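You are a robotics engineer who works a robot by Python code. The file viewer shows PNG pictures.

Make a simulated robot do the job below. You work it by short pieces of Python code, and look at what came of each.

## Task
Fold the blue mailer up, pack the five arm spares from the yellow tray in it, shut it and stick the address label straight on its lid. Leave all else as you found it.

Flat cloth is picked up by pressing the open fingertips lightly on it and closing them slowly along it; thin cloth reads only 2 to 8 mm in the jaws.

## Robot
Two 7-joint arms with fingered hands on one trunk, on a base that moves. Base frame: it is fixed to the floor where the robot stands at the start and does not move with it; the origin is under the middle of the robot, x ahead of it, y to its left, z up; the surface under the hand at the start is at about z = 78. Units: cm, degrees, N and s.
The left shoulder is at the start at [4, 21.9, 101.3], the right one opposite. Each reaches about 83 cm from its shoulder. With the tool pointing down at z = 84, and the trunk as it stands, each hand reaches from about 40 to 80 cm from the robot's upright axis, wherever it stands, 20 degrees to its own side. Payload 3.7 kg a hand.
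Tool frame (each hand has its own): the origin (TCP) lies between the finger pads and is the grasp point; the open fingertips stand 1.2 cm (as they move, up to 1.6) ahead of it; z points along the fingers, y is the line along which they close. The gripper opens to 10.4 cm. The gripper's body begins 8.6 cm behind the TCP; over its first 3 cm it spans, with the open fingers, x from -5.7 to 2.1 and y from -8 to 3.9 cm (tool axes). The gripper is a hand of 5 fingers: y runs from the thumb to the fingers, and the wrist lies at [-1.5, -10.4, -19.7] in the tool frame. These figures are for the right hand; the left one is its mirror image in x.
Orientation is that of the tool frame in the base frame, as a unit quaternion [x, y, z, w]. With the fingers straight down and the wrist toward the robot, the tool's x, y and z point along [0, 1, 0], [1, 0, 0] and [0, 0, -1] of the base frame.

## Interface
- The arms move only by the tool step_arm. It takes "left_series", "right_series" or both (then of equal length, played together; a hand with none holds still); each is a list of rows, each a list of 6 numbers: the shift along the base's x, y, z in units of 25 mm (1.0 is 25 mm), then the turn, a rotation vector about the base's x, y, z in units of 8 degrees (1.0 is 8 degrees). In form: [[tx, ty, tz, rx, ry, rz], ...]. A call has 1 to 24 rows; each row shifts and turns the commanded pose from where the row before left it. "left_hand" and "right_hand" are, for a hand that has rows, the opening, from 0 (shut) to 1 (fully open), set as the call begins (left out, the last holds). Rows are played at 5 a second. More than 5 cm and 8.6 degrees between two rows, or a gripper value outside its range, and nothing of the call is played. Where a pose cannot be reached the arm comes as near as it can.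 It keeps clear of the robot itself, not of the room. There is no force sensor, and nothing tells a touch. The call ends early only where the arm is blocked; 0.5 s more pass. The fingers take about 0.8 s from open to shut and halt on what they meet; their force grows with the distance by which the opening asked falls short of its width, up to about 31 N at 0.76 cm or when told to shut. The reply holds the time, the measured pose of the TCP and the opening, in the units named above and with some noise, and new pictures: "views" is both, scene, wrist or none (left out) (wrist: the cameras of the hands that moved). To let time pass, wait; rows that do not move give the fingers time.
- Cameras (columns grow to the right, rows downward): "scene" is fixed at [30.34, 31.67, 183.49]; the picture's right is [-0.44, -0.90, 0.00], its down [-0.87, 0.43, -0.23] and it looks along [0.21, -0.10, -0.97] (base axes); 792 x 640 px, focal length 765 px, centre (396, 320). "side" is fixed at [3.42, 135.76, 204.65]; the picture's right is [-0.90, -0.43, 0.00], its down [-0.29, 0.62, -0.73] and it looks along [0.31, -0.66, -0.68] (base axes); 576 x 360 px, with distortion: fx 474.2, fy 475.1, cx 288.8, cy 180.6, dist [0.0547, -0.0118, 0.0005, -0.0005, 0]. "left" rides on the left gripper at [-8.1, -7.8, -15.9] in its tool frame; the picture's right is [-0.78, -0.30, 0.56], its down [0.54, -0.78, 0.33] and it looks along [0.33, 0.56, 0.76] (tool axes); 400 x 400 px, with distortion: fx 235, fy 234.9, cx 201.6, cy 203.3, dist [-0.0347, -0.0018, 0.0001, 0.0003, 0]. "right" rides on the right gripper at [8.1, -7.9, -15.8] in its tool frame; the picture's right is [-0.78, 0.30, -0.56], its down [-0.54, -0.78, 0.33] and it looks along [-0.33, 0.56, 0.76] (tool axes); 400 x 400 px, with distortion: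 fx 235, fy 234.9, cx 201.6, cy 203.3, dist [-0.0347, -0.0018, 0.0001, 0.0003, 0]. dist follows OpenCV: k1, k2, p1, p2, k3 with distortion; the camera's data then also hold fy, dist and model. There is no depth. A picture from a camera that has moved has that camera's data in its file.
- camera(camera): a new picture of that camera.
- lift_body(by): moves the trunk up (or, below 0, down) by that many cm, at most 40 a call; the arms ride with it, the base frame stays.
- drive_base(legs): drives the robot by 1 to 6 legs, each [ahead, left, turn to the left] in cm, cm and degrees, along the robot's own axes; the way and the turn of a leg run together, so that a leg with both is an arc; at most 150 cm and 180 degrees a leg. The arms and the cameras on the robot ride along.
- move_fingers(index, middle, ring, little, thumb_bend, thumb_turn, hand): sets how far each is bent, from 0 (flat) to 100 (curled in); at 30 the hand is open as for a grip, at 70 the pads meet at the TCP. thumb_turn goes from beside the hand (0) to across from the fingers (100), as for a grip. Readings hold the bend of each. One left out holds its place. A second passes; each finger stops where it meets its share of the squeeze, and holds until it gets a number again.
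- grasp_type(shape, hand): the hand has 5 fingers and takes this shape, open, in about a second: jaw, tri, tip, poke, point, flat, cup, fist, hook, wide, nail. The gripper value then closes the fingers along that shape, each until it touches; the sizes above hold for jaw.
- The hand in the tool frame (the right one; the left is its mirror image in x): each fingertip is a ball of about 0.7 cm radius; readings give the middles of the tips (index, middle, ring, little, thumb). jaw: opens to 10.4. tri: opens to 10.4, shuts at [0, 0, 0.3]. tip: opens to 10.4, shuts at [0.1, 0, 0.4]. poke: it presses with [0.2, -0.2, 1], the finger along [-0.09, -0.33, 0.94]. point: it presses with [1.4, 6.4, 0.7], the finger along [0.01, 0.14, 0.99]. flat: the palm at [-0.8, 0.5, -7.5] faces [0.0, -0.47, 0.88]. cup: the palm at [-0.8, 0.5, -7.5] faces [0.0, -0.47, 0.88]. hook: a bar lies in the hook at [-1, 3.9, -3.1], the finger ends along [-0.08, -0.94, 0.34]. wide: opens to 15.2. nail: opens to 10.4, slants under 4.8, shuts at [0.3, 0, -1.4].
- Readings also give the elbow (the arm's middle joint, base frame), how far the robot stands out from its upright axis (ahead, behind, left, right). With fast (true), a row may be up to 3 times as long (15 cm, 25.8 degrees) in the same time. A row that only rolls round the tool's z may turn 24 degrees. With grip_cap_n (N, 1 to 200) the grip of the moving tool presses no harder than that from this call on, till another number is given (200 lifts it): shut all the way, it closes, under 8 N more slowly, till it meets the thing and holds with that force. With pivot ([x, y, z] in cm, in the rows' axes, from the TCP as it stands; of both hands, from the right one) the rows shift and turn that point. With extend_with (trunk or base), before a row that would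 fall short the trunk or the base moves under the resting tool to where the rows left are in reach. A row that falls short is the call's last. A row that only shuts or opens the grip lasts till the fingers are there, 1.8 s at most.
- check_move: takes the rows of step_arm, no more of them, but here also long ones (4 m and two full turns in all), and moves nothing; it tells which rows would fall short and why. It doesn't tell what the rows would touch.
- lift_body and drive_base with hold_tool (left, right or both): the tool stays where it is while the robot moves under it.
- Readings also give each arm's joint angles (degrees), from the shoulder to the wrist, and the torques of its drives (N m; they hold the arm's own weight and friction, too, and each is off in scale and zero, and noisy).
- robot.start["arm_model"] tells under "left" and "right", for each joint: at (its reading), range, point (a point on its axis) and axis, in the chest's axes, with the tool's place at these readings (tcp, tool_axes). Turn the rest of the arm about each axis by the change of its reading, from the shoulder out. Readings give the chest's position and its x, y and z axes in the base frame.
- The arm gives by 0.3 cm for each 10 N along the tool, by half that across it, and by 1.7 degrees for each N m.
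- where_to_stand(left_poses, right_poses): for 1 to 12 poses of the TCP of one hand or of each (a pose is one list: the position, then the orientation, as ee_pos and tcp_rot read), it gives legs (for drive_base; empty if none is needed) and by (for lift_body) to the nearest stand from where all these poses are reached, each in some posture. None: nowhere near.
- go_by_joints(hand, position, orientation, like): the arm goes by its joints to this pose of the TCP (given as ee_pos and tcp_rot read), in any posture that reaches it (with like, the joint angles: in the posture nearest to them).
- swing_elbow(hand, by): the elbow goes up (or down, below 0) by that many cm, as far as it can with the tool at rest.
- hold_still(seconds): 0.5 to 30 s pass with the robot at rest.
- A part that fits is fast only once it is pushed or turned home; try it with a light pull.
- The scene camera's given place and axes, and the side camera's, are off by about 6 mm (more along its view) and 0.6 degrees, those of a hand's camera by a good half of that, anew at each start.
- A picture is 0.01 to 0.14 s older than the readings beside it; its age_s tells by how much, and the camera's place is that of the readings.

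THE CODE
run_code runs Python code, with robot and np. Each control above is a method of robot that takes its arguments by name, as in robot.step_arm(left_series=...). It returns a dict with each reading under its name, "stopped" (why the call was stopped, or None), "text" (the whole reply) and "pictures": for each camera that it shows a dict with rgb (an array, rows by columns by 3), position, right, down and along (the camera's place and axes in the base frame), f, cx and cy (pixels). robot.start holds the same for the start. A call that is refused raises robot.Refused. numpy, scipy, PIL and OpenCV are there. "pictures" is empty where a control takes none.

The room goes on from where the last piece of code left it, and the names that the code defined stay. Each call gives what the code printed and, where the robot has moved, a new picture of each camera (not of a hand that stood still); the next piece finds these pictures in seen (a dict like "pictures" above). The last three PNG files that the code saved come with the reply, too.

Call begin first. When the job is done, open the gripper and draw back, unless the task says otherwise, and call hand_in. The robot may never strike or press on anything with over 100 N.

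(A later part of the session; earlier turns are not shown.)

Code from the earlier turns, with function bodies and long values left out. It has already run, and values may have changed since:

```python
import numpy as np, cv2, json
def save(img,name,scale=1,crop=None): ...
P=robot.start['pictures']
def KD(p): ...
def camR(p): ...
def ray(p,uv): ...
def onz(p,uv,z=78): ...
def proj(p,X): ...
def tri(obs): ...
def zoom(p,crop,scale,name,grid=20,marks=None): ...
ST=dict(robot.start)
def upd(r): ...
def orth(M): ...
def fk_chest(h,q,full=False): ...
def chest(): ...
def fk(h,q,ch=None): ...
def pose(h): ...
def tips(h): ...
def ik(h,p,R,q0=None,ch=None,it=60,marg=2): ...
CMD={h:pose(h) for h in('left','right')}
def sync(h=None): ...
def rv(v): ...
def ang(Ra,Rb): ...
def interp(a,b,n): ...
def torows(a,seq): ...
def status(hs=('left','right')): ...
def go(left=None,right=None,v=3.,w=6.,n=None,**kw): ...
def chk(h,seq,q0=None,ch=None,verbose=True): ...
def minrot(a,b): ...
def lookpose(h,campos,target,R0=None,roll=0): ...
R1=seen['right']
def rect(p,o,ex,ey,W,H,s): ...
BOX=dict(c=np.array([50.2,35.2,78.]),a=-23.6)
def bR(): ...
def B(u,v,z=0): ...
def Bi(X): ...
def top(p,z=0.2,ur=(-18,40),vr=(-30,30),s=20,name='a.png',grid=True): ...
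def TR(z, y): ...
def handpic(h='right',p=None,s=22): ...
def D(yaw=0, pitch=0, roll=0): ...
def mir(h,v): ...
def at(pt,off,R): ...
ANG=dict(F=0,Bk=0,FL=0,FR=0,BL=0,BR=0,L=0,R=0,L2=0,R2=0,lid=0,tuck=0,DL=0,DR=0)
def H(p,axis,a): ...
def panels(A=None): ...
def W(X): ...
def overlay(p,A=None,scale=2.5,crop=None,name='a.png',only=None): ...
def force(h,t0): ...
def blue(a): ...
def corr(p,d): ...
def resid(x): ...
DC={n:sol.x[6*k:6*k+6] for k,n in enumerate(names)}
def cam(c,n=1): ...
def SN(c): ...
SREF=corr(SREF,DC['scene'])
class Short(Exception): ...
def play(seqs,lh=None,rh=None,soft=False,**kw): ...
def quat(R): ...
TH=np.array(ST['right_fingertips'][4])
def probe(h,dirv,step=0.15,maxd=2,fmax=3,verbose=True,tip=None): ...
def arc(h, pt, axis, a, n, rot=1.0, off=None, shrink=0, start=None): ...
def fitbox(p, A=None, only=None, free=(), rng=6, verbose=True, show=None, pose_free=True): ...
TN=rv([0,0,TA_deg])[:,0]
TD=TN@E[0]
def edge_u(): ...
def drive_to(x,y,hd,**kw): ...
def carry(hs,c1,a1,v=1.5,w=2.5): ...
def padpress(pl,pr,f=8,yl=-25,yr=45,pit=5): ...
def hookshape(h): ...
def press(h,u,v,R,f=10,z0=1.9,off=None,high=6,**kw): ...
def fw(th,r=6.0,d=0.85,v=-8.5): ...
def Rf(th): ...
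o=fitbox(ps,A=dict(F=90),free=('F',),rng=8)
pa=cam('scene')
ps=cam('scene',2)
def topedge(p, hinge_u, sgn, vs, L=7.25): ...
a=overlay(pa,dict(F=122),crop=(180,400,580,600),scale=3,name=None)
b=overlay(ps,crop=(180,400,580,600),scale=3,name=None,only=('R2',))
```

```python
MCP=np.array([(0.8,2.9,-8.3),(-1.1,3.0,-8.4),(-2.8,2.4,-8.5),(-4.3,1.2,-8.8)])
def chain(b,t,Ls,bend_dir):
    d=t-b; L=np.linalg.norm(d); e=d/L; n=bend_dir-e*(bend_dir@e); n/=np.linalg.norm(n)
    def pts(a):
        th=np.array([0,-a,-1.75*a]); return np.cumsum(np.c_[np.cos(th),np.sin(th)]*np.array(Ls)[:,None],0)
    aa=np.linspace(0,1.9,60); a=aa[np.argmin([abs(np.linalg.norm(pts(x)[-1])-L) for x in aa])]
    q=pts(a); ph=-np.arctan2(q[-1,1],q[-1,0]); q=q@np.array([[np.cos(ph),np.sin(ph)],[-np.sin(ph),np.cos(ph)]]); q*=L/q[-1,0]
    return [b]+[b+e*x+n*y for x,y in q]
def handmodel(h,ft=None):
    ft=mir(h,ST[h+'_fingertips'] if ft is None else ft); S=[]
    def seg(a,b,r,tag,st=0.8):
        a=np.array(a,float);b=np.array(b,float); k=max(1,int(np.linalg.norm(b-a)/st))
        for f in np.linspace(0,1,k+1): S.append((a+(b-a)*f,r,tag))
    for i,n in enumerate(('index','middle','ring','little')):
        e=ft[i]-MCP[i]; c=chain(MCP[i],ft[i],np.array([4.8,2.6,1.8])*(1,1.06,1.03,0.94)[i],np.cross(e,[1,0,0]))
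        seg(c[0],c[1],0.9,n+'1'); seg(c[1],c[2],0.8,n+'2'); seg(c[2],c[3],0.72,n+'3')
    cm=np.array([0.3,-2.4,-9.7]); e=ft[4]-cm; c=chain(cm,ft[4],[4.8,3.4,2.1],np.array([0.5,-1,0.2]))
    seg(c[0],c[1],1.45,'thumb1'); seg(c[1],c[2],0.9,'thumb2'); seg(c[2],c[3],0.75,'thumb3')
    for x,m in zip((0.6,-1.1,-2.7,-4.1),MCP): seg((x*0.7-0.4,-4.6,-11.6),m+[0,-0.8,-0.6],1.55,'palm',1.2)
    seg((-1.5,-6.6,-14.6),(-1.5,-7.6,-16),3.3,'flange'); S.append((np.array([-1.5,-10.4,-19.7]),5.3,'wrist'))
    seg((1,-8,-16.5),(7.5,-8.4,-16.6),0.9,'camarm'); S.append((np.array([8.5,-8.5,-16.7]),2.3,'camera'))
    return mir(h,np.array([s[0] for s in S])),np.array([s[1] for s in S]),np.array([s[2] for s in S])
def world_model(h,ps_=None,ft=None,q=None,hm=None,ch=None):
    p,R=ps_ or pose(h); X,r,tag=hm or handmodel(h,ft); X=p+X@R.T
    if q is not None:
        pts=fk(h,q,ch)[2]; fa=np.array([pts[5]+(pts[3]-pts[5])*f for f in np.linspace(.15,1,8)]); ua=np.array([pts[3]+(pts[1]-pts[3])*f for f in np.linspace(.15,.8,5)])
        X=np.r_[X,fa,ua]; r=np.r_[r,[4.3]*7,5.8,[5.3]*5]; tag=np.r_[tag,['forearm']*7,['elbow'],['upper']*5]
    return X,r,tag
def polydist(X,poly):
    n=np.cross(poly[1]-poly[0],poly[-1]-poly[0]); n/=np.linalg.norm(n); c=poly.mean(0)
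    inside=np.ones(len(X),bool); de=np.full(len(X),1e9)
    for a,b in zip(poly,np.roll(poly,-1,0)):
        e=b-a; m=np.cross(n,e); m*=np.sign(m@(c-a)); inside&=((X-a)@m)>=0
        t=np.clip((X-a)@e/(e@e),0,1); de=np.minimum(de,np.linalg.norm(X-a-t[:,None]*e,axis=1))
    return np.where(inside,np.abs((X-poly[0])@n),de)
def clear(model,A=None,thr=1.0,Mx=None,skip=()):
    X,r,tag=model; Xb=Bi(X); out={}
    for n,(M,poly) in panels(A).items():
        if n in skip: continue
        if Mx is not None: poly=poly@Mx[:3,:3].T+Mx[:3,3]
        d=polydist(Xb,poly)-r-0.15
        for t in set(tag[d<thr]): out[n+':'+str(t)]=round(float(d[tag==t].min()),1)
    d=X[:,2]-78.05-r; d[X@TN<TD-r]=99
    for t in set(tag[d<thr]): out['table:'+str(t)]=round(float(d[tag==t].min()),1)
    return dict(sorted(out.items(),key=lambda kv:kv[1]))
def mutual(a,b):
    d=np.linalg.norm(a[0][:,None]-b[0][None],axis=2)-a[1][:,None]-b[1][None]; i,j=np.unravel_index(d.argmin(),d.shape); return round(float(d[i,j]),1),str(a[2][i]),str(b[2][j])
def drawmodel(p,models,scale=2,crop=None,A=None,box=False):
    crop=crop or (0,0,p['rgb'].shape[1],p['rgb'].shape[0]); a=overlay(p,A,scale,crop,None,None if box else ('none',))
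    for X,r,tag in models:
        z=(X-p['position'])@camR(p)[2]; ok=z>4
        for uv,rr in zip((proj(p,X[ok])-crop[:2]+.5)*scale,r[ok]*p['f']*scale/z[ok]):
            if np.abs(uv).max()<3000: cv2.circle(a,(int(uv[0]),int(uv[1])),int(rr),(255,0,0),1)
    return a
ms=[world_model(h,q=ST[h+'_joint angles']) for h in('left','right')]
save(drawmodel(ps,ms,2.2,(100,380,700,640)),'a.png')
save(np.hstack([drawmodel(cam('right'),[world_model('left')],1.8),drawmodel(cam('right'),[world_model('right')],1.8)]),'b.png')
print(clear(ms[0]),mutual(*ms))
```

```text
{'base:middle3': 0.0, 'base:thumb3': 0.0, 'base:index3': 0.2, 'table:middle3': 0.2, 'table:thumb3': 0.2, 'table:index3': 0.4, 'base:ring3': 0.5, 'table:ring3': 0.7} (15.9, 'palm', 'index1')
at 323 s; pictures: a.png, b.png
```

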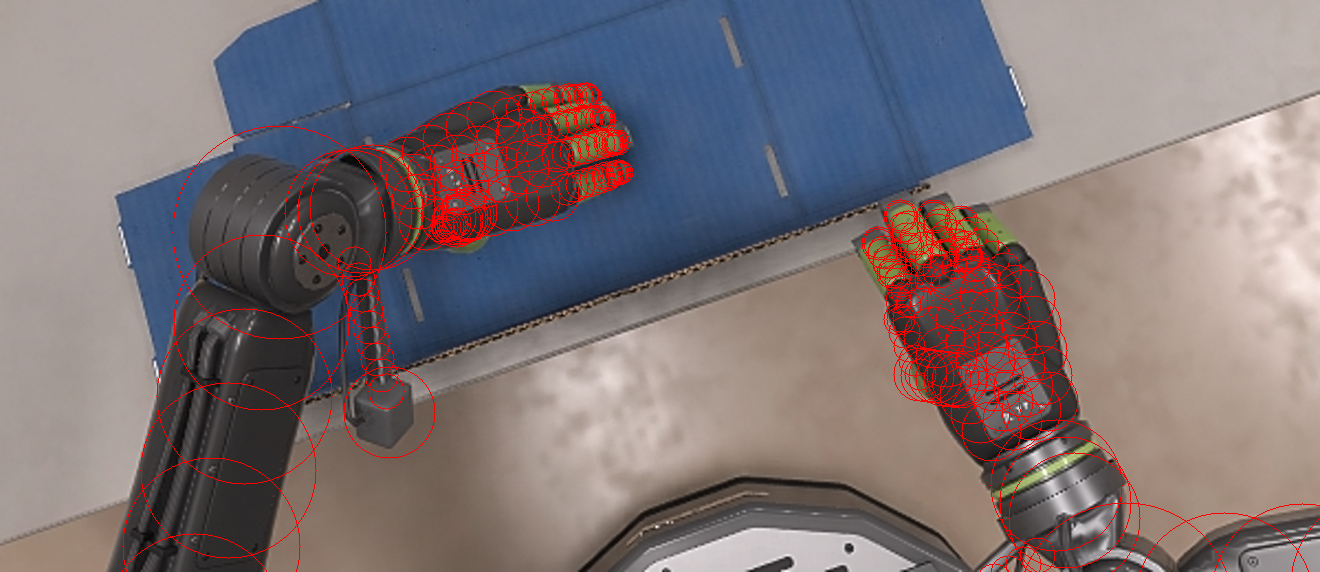

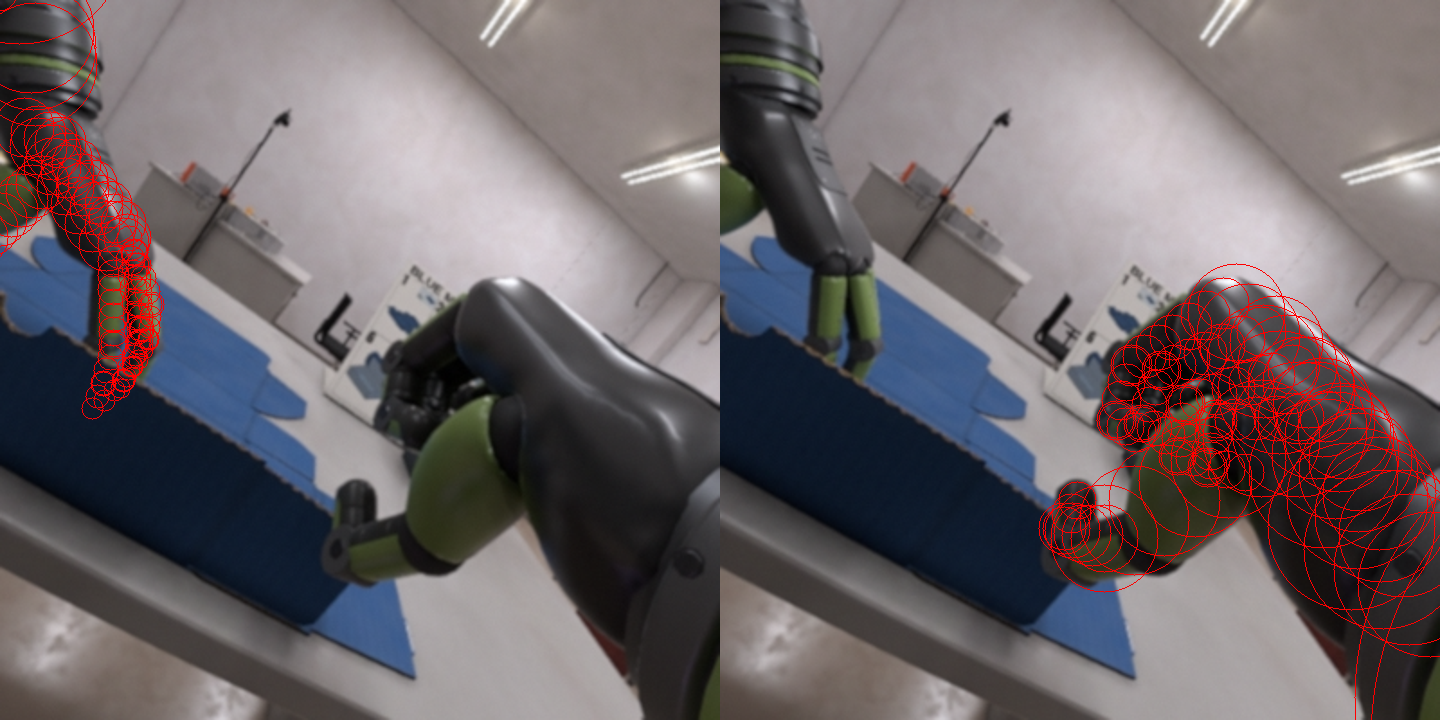

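```python
FT={}
FT['jaw']=np.array(robot.start['right_fingertips'])
FT['flat']=np.array([[1.15,9.32,-1.99],[-1.06,10.6,-1.9],[-3.3,9.7,-2.3],[-5.45,7.5,-3.5],[10.77,-4.33,-8.88]])
def chest_at(u,v,hd,z): 
    p=B(u,v); return (np.array([p[0],p[1],z]),rv([0,0,BOX['a']+hd]))
def bw(th,r,v,d=0.9):
    t=np.radians(th); return B(7.95+r*np.cos(t)+d*np.sin(t),v,0.2+r*np.sin(t)-d*np.cos(t))
def backpose(th):
    r=np.interp(th,[10,30,50,70],[15.5,15,12,9.5]); v=np.interp(th,[10,30,50],[-14,-12.5,-9.5]); yaw=np.interp(th,[10,25,50,70],[55,65,88,95]); pit=np.interp(th,[10,40],[20,24])
    return at(bw(th,r,v),FT['flat'][0],D(yaw,pit))
hmR=handmodel('right',FT['flat']); hmL=handmodel('left',mir('left',FT['jaw']))
ths=np.arange(10,136,5)
for stand in((-42,-12,10,108),(-44,-10,10,108),(-44,-14,15,105),(-46,-14,15,108)):
    ch=chest_at(*stand); q=np.array([60,40,-80,80,60,-60,0.]); es=[];Q=[]
    for th in ths:
        q,e=ik('right',*backpose(th),q,ch); es.append(e); Q.append(q)
    Q=np.array(Q); print(stand,'R err %.2f'%max(es),Q.min(0).round(),Q.max(0).round())
    q=np.array([70,50,-50,110,50,-100,50.])
    for t in((B(-7.95,-0.5,4.5),D(0)),(B(-7,-0.5,17),D(0)),(B(-7.95,-4,1.3),D(0))):
        q,e=ik('left',*t,q,ch); print('   L %.2f'%e,q.round())
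ch=chest_at(-44,-10,10,108); q=np.array([60,40,-80,80,60,-60,0.])
mL=world_model('left',(B(-7.95,-4,1.3),D(0)),hm=hmL)
for th in (10,20,30,45,60,75,90,110,130):
    q,e=ik('right',*backpose(th),q,ch); m=world_model('right',backpose(th),hm=hmR,q=q,ch=ch)
    print(th,clear(m,dict(Bk=th),0.8),mutual(m,mL),Bi(m[0][m[2]=='wrist'][0]),Bi(m[0][m[2]=='elbow'][0]))
print(clear(mL,dict(Bk=126,lid=8),2))
```

```text
(-42, -12, 10, 108) R err 0.02 [ 47.  38. -66.  63.  98. -69. -76.] [ 59.  53. -56.  97. 121. -29. -37.]
   L 0.00 [  55.   30.  -70.  137.   30. -106.   75.]
   L 0.00 [  78.   27.  -62.  135.   58. -113.   81.]
   L 0.02 [  61.   26.  -85.  133.   28. -101.   86.]
(-44, -10, 10, 108) R err 0.02 [ 47.  36. -63.  54. 105. -73. -80.] [ 61.  53. -55.  91. 122. -33. -46.]
   L 0.00 [  56.   26.  -71.  132.   30. -105.   75.]
   L 0.00 [  77.   22.  -63.  130.   55. -113.   79.]
   L 0.01 [  61.   21.  -84.  127.   28. -100.   84.]
(-44, -14, 15, 105) R err 0.02 [ 48.  42. -65.  65.  95. -68. -72.] [ 61.  57. -54.  99. 122. -30. -29.]
   L 0.00 [  60.   28.  -66.  132.   37. -103.   68.]
   L 0.00 [  77.   22.  -55.  127.   58. -113.   69.]
   L 0.00 [  60.   23.  -75.  129.   32. -101.   74.]
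(-46, -14, 15, 108) R err 0.02 [ 47.  37. -63.  53. 101. -70. -79.] [ 61.  53. -54.  91. 121. -30. -40.]
   L 0.00 [ 57.  28. -68. 127.  33. -97.  66.]
   L 0.00 [  71.   22.  -56.  124.   50. -110.   64.]
   L 0.00 [ 54.  22. -74. 123.  26. -96.  69.]
10 {'DR:middle2': -0.9, 'DR:middle3': -0.8, 'DR:index3': -0.7, 'DR:ring2': -0.7, 'DR:ring3': -0.6, 'DR:index2': -0.4, 'DR:middle1': 0.2} (17.1, 'thumb3', 'index2') [ 11.44 -35.66  11.9 ] [-14.07 -49.39  16.94]
20 {'DR:middle2': -0.9, 'DR:index3': -0.7, 'DR:middle3': -0.5, 'DR:ring2': -0.5, 'DR:index2': -0.4, 'DR:middle1': -0.2, 'DR:ring3': 0.0, 'DR:ring1': 0.3, 'DR:little3': 0.8} (18.3, 'thumb3', 'index1') [ 13.15 -36.35  13.89] [-13.34 -48.65  17.19]
30 {'DR:middle2': -0.9, 'DR:index3': -0.7, 'DR:middle1': -0.7, 'DR:ring1': -0.5, 'DR:index2': -0.5, 'DR:ring2': -0.4, 'DR:middle3': -0.0, 'DR:little2': 0.6, 'lid:index3': 0.7, 'DR:index1': 0.8} (19.7, 'thumb3', 'index1') [ 15.15 -36.88  15.66] [-12.21 -47.4   17.61]
45 {'DR:middle1': -0.9, 'DR:index2': -0.9, 'DR:index3': -0.8, 'lid:index2': -0.5, 'lid:index3': -0.5, 'DR:middle2': -0.1, 'DR:index1': -0.1, 'DR:ring1': 0.2, 'lid:middle2': 0.7, 'DR:palm': 0.7, 'lid:middle3': 0.8, 'DR:middle3': 0.8} (19.3, 'upper', 'camera') [ 17.34 -35.61  16.74] [-10.49 -44.9   18.05]
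60 {'DR:index1': -1.0, 'DR:index2': -0.9, 'lid:index2': -0.6, 'lid:index3': -0.5, 'DR:index3': -0.4, 'DR:palm': -0.3, 'DR:middle1': 0.3} (16.2, 'index3', 'middle1') [ 17.41 -34.64  17.22] [-10.22 -44.51  18.2 ]
75 {'DR:index1': -0.3, 'lid:index2': -0.2, 'DR:index2': -0.2, 'lid:index3': -0.1, 'DR:index3': -0.0, 'DR:palm': 0.2} (13.7, 'index3', 'middle1') [ 16.12 -34.39  17.3 ] [-10.98 -45.67  17.91]
90 {'lid:index3': 0.0, 'lid:index2': 0.1, 'DR:index2': 0.2, 'DR:index3': 0.3, 'DR:index1': 0.3} (11.7, 'index3', 'index1') [ 13.69 -34.39  17.86] [-12.42 -47.82  17.77]
110 {'lid:index3': 0.1, 'lid:index2': 0.5, 'DR:index2': 0.6, 'DR:index3': 0.7} (8.9, 'index3', 'index1') [ 10.38 -34.39  17.59] [-14.39 -50.17  17.53]
130 {'lid:index3': 0.1} (6.1, 'index3', 'index1') [  7.37 -34.39  16.21] [-16.22 -51.86  17.15]
{'base:middle3': -0.1, 'base:index3': 0.0, 'table:middle3': 0.1, 'table:index3': 0.2, 'base:ring3': 0.4, 'table:ring3': 0.6, 'tuck:wrist': 1.3, 'base:middle2': 1.7, 'F:palm': 1.7, 'base:index2': 1.8, 'F:little1': 1.8, 'F:thumb1': 1.9, 'table:middle2': 1.9, 'table:index2': 2.0}
at 323 s; pictures: none, as the robot has not moved
```

```python
Ra=corr(P['right'],DC['right']); Rb=corr(R1,DC['right'])
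zoom(SREF,(505,105,650,245),7,'a.png',grid=10); zoom(Ra,(30,195,170,335),7,'b.png',grid=10); zoom(Rb,(0,145,140,345),5,'c.png',grid=10)
```

```text
at 323 s; pictures: a.png, b.png, c.png
```

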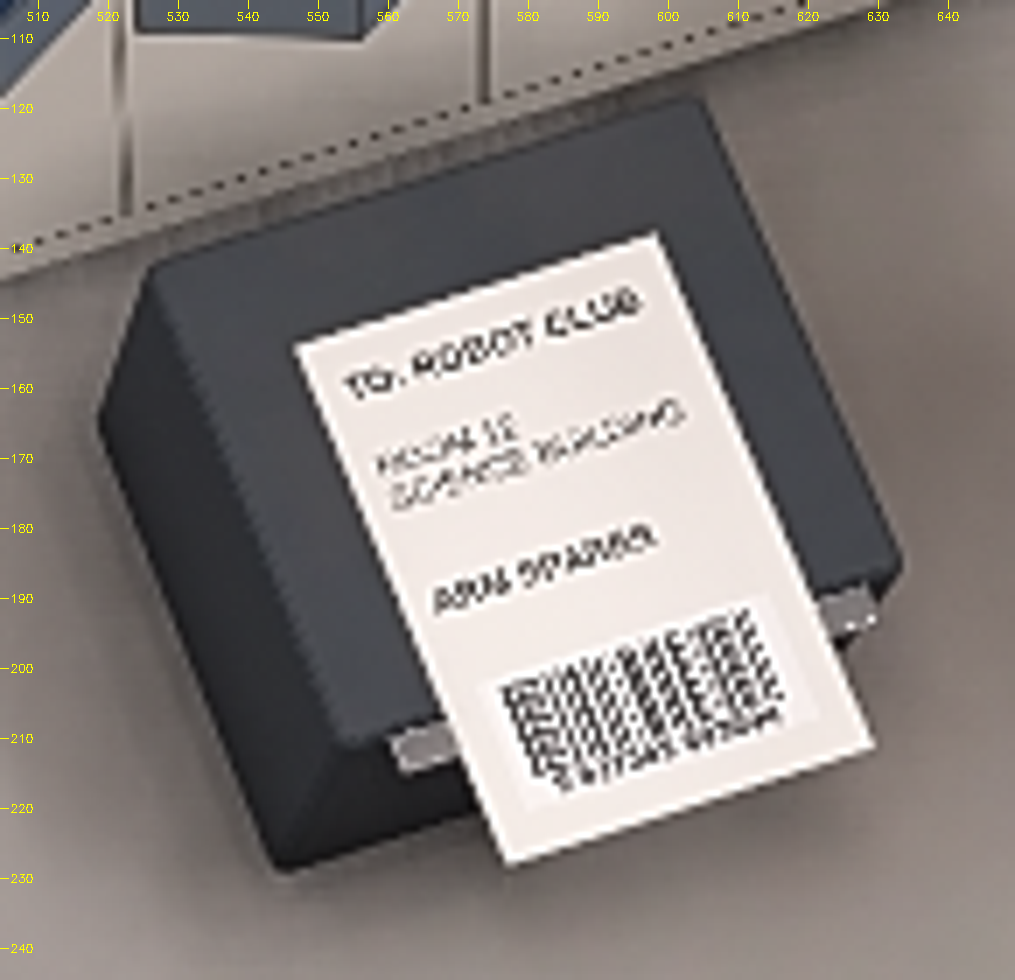

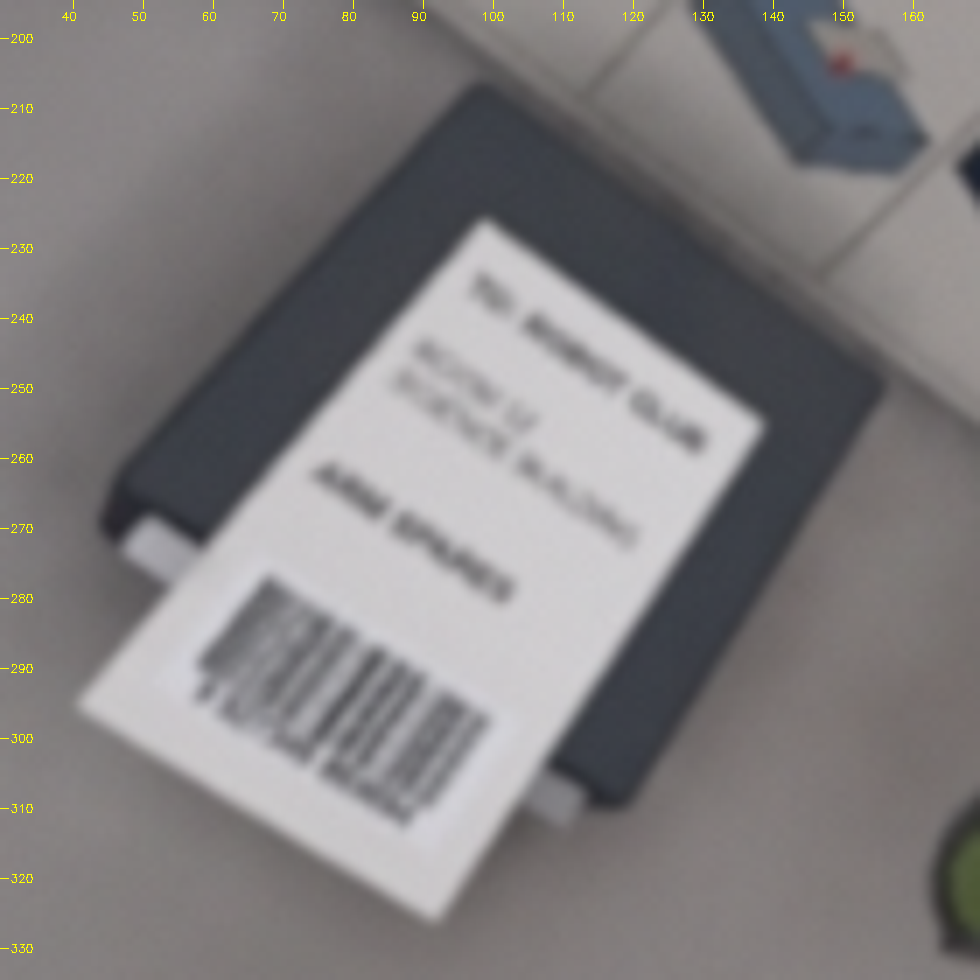

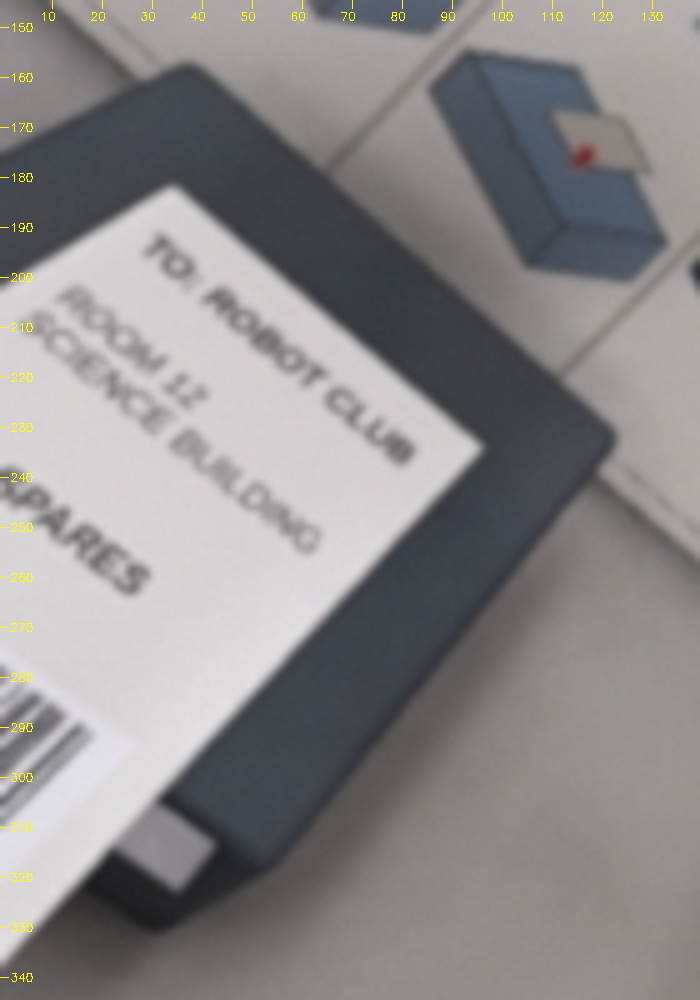

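```python
def zp(xy,crop,s): return (crop[0]+xy[0]/s-.5,crop[1]+xy[1]/s-.5)
sA=lambda x,y:(SREF,zp((x,y),(505,105),7)); sB=lambda x,y:(Ra,zp((x,y),(30,195),7)); sC=lambda x,y:(Rb,zp((x,y),(0,145),5))
LAB={}
for n,o in dict(TL=[sA(292,344),sB(484,216),sC(173,183)],TR=[sA(657,230),sB(768,424),sC(488,446)],BL=[sA(508,866),sB(74,706)],BR=[sA(877,745),sB(436,925)],pTL=[sA(150,268),sB(482,80),sC(190,60)],pTR=[sA(700,92),sB(887,388),sC(620,435)],pBR=[sA(906,565),sB(625,810),sC(270,870)]).items():
    X,e=tri(o); LAB[n]=X; print(n,X,Bi(X),np.round(e,1))
print(onz(SREF,zp((280,878),(505,105),7)),Bi(onz(SREF,zp((280,878),(505,105),7))),Bi(onz(SREF,zp((95,420),(505,105),7))))
print(np.linalg.norm(LAB['TL']-LAB['TR']),np.linalg.norm(LAB['TL']-LAB['BL']))
```

```text
TL [63.79 -6.94 85.4 ] [ 30.42 -37.23   7.4 ] [0.3 0.7 0.7]
TR [ 62.73 -14.64  85.45] [ 30.36 -45.     7.45] [0.1 0.6 1. ]
BL [52.27 -5.34 85.83] [ 18.79 -37.13   7.83] [0. 0.]
BR [ 51.21 -12.78  86.17] [ 18.7  -44.64   8.17] [0.1 0.1]
pTL [66.55 -5.29 85.23] [ 32.95 -35.23   7.23] [0.1 0.3 0.5]
pTR [ 64.96 -16.96  85.26] [ 32.88 -47.01   7.26] [0.5 0.7 0.6]
pBR [ 54.35 -15.54  85.26] [ 22.17 -46.98   7.26] [0.5 1.1 1.4]
[55.86 -3.93 78.  ] [ 22.16 -35.26   0.  ] [ 33.   -35.25   0.  ]
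7.772870416023576 11.637017661325926
at 323 s; pictures: none, as the robot has not moved
```

```python
go(left=(CMD['left'][0]+[0,0,3],None),n=2); go(left=(B(-4,8,18),D(-60)),right=(B(-14,-26,24),D(25,20)))
go(left=(B(-14,16,26),D(-20)))
st=B(-45,-12); drive_to(st[0],st[1],BOX['a']+12)
upd(robot.lift_body(by=108-ST['chest position'][2])); sync()
def flatshape(h):
    upd(robot.grasp_type(shape='flat',hand=h)); upd(robot.move_fingers(thumb_bend=0,thumb_turn=0,hand=h)); upd(robot.hold_still(seconds=0.8)); print(h,ST[h+'_bend'],ST[h+'_fingertips'])
flatshape('right'); status(); print(Bi(pose('left')[0]),Bi(pose('right')[0]))
ps=cam('scene'); fitbox(ps,only=('lid','tuck','DL','DR','BL','BR','R2','L2'))
```

```text
stand [-7.43, 27.71, 4.6] None
right [0.0, 0.0, 0.0, 0.0, 0.0, 5.0] [[1.2, 9.59, -2.53], [-1.08, 10.62, -1.9], [-3.34, 9.79, -2.42], [-5.45, 7.67, -3.6], [10.71, -4.6, -9.05]]
left p [32.18 45.93 98.56] err [ 0.15  0.06 -0.08] 0.0deg w 9.57 q [  69   44  -41  130   67 -104   48]
right p [35.55  4.23 96.38] err [ 0.05  0.14 -0.02] 0.0deg w 16.83 q [102  94 -94 136  73 -43  27]
[-7.76 11.12 20.56] [  0.97 -29.8   18.38]
BOX [38.43 33.91 78.  ] -7.42 n 224 med 0.26 {}
at 340 s; pictures: scene, right, left, side
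```

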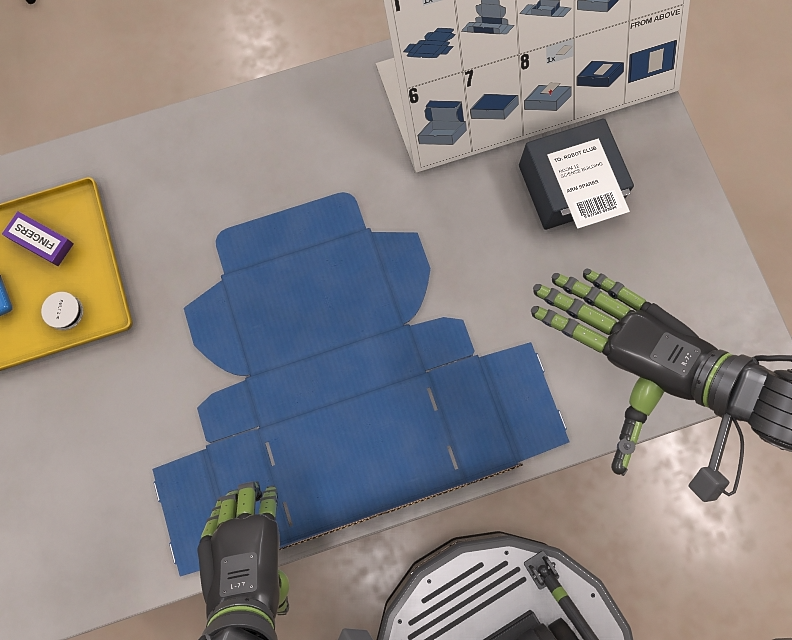

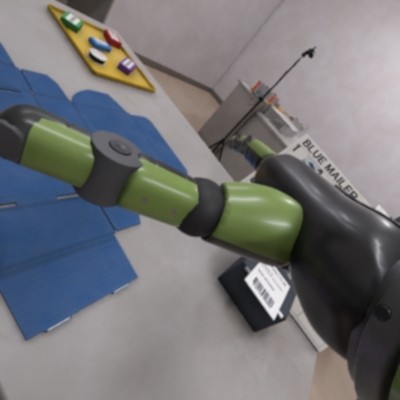

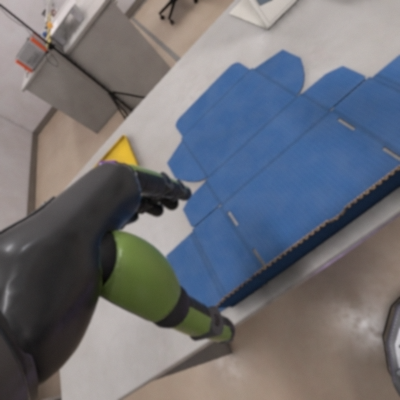

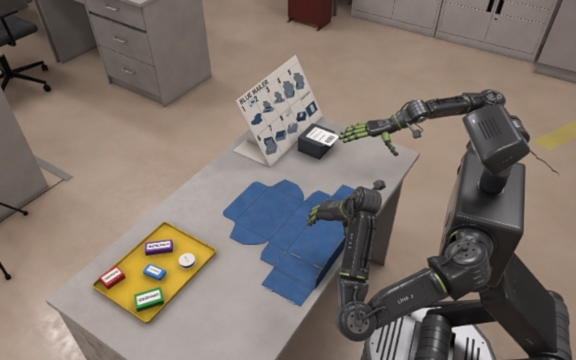

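```python
def rodshape(h):
    upd(robot.grasp_type(shape='point',hand=h)); upd(robot.move_fingers(index=0,hand=h)); upd(robot.hold_still(seconds=0.6)); print(h,ST[h+'_bend'],ST[h+'_fingertips'])
rodshape('right'); FT['rod']=np.array(ST['right_fingertips']); hmR=handmodel('right'); RT=FT['rod'][0]
def backpose(th):
    r=np.interp(th,[10,30,50,70],[16,15,12,9.5]); v=np.interp(th,[10,25,50,65],[-15,-14.5,-11.5,-9.5]); yaw=np.interp(th,[10,25,50,70],[62,72,92,102]); pit=np.interp(th,[10,40],[14,24])
    return at(bw(th,r,v),RT,D(yaw,pit))
def effang(m,th0):
    for a in np.arange(th0-5,170,1.):
        if all(v>-0.05 for k,v in clear(m,dict(Bk=a),0.5).items() if not k.startswith('table') and k[0] in'lDBt'): return a
PRN=np.array([[x,y,z] for x in np.arange(18.7,33.1,1.) for y in np.arange(-47,-35,1.) for z in (7.5,)]); PRN=W(PRN)
def prn(m): return round(float((np.linalg.norm(m[0][:,None]-PRN[None],axis=2)-m[1][:,None]).min()),1)
q=np.array(ST['right_joint angles'])
for th in (8,15,20,30,45,60,75,90,110,130):
    q,e=ik('right',*backpose(th),q); m=world_model('right',backpose(th),hm=hmR,q=q); a=effang(m,th)
    print(th,a,'%.2f'%e,q.round(),clear(m,dict(Bk=a),0.8),mutual(m,mL)[0],prn(m))
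save(drawmodel(cam('scene'),[world_model('right')],3,(480,220,792,520)),'a.png')
```

```text
right [0.0, 100.0, 100.0, 100.0, 98.0, 87.0] [[1.18, 9.56, -2.44], [-1.02, -0.67, -5.75], [-2.49, -1.0, -6.25], [-3.73, -0.95, -6.58], [1.83, 3.16, -2.66]]
8 21.0 0.00 [ 71.  46. -89.  62. 131. -36. -63.] {'table:thumb2': -0.7, 'table:thumb3': -0.6, 'table:middle2': -0.4, 'table:middle1': -0.3, 'table:middle3': -0.3, 'table:ring1': -0.3, 'table:ring2': -0.2, 'table:ring3': 0.1, 'DR:index1': 0.2, 'DR:index2': 0.3, 'table:thumb1': 0.3, 'table:little1': 0.4, 'table:little2': 0.5, 'table:little3': 0.6, 'table:index3': 0.8} 21.9 0.7
15 27.0 0.00 [ 71.  46. -87.  60. 133. -40. -67.] {'DR:index1': -0.0, 'DR:index2': 0.1} 21.9 1.1
20 32.0 0.00 [ 71.  45. -84.  58. 135. -45. -72.] {'DR:index1': 0.1, 'DR:index2': 0.2} 21.8 1.4
30 40.0 0.01 [ 70.  43. -80.  52. 139. -54. -80.] {'DR:index1': -0.0, 'DR:index2': 0.1} 21.3 2.4
45 53.0 0.01 [ 71.  38. -78.  46. 142. -67. -89.] {'DR:index1': 0.1, 'DR:index2': 0.3} 20.3 3.4
60 64.0 0.00 [ 72.  35. -78.  45. 141. -73. -92.] {'DR:index1': 0.1, 'DR:index2': 0.2, 'lid:index2': 0.4, 'lid:index3': 0.4, 'DR:index3': 0.4} 16.4 4.0
75 76.0 0.00 [ 72.  36. -79.  49. 141. -74. -92.] {'lid:index2': 0.1, 'lid:index3': 0.2, 'DR:index2': 0.2, 'DR:index3': 0.3, 'DR:index1': 0.3} 13.7 4.3
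90 90.0 0.01 [ 71.  42. -79.  61. 141. -69. -89.] {'lid:index3': 0.0, 'lid:index2': 0.3, 'BR:thumb2': 0.4, 'DR:index2': 0.4, 'DR:index3': 0.4, 'BR:thumb3': 0.6, 'DR:index1': 0.8} 11.7 5.0
110 114.0 0.00 [ 69.  47. -80.  73. 140. -64. -86.] {'BR:thumb2': -0.0, 'BR:thumb3': 0.1, 'lid:index3': 0.7} 8.9 5.9
130 140.0 0.00 [ 66.  51. -80.  81. 139. -59. -85.] {'BR:thumb2': 0.0, 'BR:thumb3': 0.2} 6.1 6.6
at 348 s; pictures: scene, right, side, a.png
```

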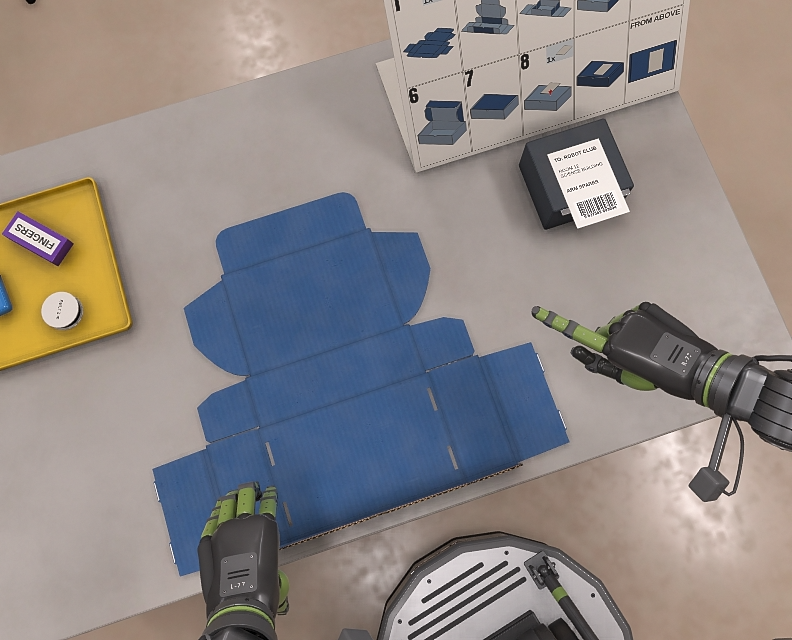

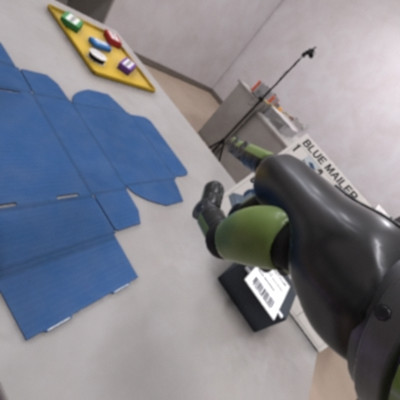

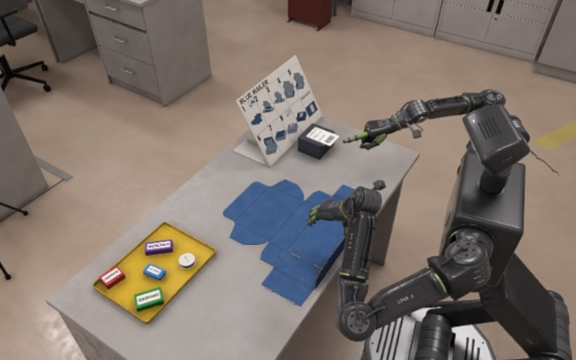

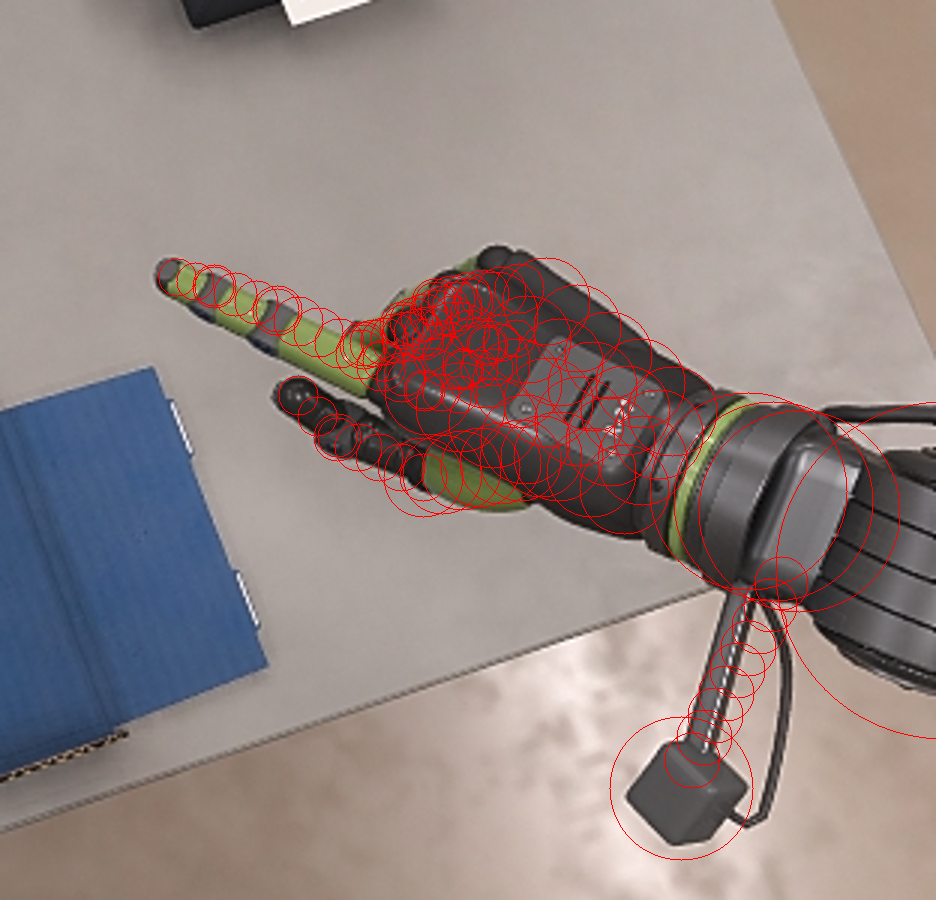

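```python
HAX=np.array([0,np.sin(np.radians(48)),np.cos(np.radians(48))])
def Dh(yaw,incl,roll=0):
    # hand axis incl degrees below level; roll>0 turns clockwise seen from the wrist
    return D(yaw,42-incl)@rv(HAX*roll)
def backpose(th):
    r=np.interp(th,[10,30,50,70],[16.5,15,12,9.8]); v=np.interp(th,[10,25,50,65],[-15.3,-14.5,-11.5,-9.8]); yaw=np.interp(th,[10,25,50,70],[52,64,88,100]); inc=np.interp(th,[10,25,45],[37,30,20]); ro=np.interp(th,[70,125],[0,-32])
    return at(bw(th,r,v),RT,Dh(yaw,inc,ro))
q=np.array(ST['right_joint angles'])
for th in (7,15,20,30,45,60,75,90,110,130):
    q,e=ik('right',*backpose(th),q); m=world_model('right',backpose(th),hm=hmR,q=q); a=effang(m,th)
    print(th,a,'%.2f'%e,q.round(),clear(m,dict(Bk=a),0.8),mutual(m,mL)[0],prn(m),Bi(m[0][m[2]=='camera'][0]))
```

```text
7 22.0 0.00 [  83.   47. -105.   73.  111.  -30.  -27.] {'DR:index1': 0.0, 'table:thumb3': 0.2, 'DR:index2': 0.4, 'table:thumb2': 0.4, 'table:index3': 0.5, 'table:middle1': 0.6, 'table:middle2': 0.7, 'table:ring1': 0.8} 21.1 4.3 [  6.83 -25.95  13.95]
15 30.0 0.00 [  82.   49. -101.   73.  115.  -33.  -36.] {'DR:index1': 0.1, 'DR:index2': 0.4} 22.4 4.9 [  6.66 -27.3   15.34]
20 35.0 0.00 [ 80.  49. -96.  71. 120. -36. -45.] {'DR:index1': 0.2, 'DR:index2': 0.5} 22.5 4.9 [  6.62 -28.6   15.77]
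30 43.0 0.00 [ 76.  48. -88.  67. 129. -43. -62.] {'DR:index1': 0.0, 'DR:index2': 0.4} 22.3 4.9 [  6.95 -30.88  16.2 ]
45 55.0 0.00 [ 71.  44. -80.  57. 139. -58. -82.] {'DR:index1': 0.2, 'DR:index2': 0.5} 20.3 4.3 [  7.72 -33.16  15.04]
60 65.0 0.00 [ 72.  39. -79.  53. 140. -67. -87.] {'DR:index1': 0.1, 'DR:index2': 0.2, 'lid:index2': 0.5, 'DR:index3': 0.5, 'lid:index3': 0.6} 16.6 5.0 [  8.42 -32.91  15.65]
75 76.0 0.00 [ 72.  39. -79.  54. 139. -71. -91.] {'lid:index2': 0.0, 'DR:index2': 0.0, 'lid:index3': 0.1, 'DR:index3': 0.1, 'DR:index1': 0.1} 14.0 5.5 [  8.09 -32.93  15.54]
90 90.0 0.00 [ 71.  44. -78.  66. 137. -65. -95.] {'lid:index3': 0.0, 'lid:index2': 0.1, 'DR:index2': 0.1, 'DR:index3': 0.2, 'DR:index1': 0.4} 11.9 6.8 [  6.01 -33.23  15.1 ]
110 110.0 0.01 [  69.   50.  -77.   78.  135.  -58. -102.] {'lid:index3': 0.1, 'lid:index2': 0.4, 'DR:index2': 0.4, 'DR:index3': 0.5} 9.0 8.3 [  3.4  -33.55  13.57]
130 130.0 0.00 [  65.   53.  -75.   87.  133.  -51. -108.] {'lid:index3': 0.1, 'DR:index3': 0.6, 'lid:index2': 0.7, 'DR:index2': 0.7, 'BR:thumb2': 0.8} 6.2 9.3 [  1.06 -33.72  11.31]
at 348 s; pictures: none, as the robot has not moved
```

```python
pre=at(B(23,-21.5,4),RT,backpose(7)[1])
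go(right=(pre[0]+bR()@[-2,-6,8],pre[1]),left=(B(-7.95,-0.5,12),D(0)),lh=0.45)
go(left=(B(-7.95,-0.5,4.6),None),v=2); status()
go(left=(None,None),lh=0,n=5,grip_cap_n=14); print(ST['left_grip_width'],ST['left_fingertips'])
go(left=(B(-7.5,-0.5,9.6),None),v=1); go(left=(B(-6.5,-0.5,15.6),None),v=1); status(); print(ST['left_grip_width'])
zoom(cam('side'),(180,130,460,330),4,'a.png',grid=0)
```

```text
left p [30.74 34.62 82.63] err [0.25 0.18 0.03] 0.3deg w 4.67 q [ 68  30 -81 130  36 -96  80]
right p [49.84 -3.41 86.61] err [-0.06  0.04 -0.13] 0.2deg w 5.06 q [ 91  68 -96  84 113 -47 -34]
0.21 [[-0.68, 0.5, 0.36], [0.98, 0.5, 0.29], [2.79, 0.35, 0.13], [4.23, 0.45, -1.19], [-0.09, -0.78, 0.17]]
left p [31.86 34.07 93.4 ] err [-0.06 -0.18 -0.2 ] 0.2deg w 0.17 q [  83   27  -71  128   57 -102   79]
right p [50.02 -3.47 86.5 ] err [ 0.12 -0.02 -0.24] 0.1deg w 5.06 q [ 90  68 -95  84 112 -48 -34]
0.17
at 359 s; pictures: scene, right, left, side, a.png
```

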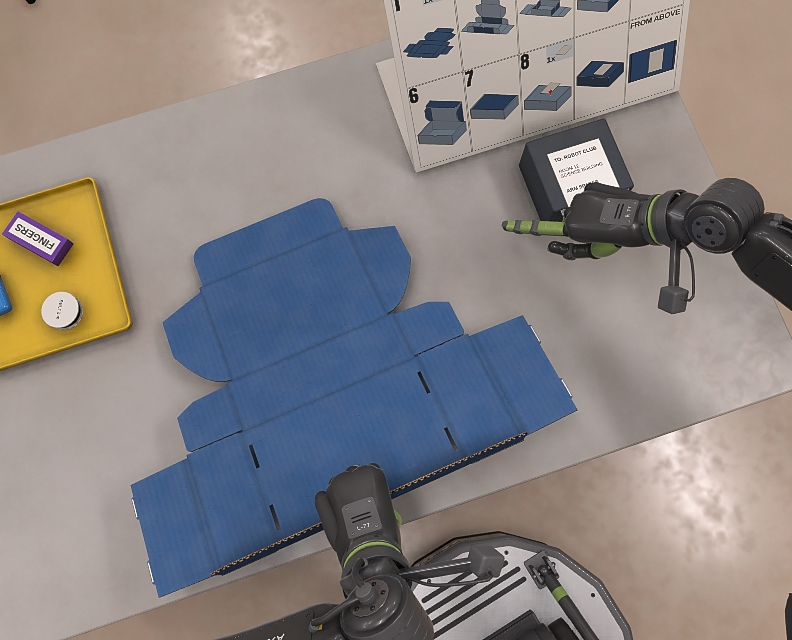

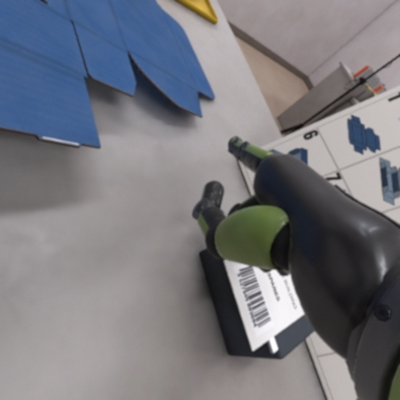

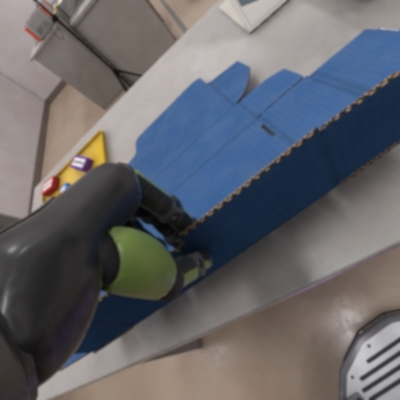

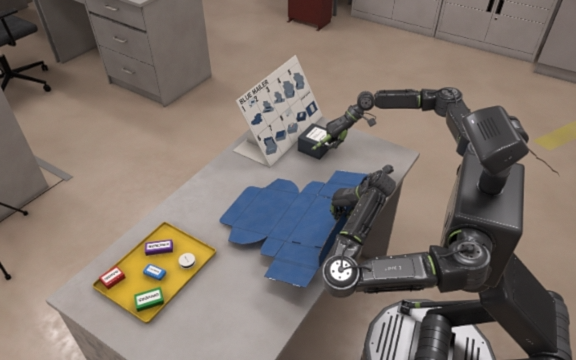

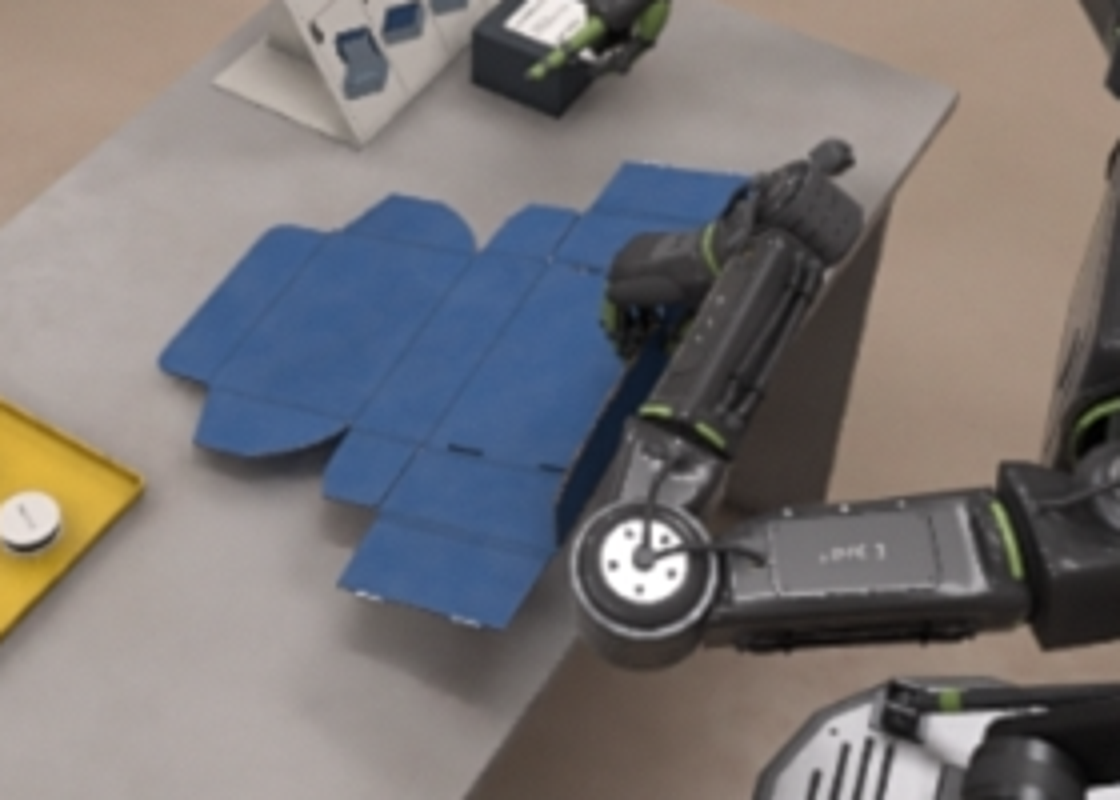

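```python
ps=cam('scene'); pr=cam('right')
zoom(ps,(320,180,480,380),5,'a.png',grid=10); zoom(pr,(60,20,240,170),5.5,'b.png',grid=10)
for n,a,b in(('dust27',(394.5,226),(201,116)),('ear13',(464,334),(134,96)),('side',(523,316),(100,148))):
    X,e=tri([(ps,a),(pr,b)]); print(n,Bi(X),e)
```

```text
dust27 [ 28.91 -14.58   2.54] [np.float64(0.5103852835360414), np.float64(0.4529763974680883)]
ear13 [ 12.37 -18.83   6.82] [np.float64(17.748014536997786), np.float64(25.68271833124006)]
side [ 10.08 -26.17   7.05] [np.float64(1.4881180415661557), np.float64(2.6412757918281855)]
at 359 s; pictures: a.png, b.png
```

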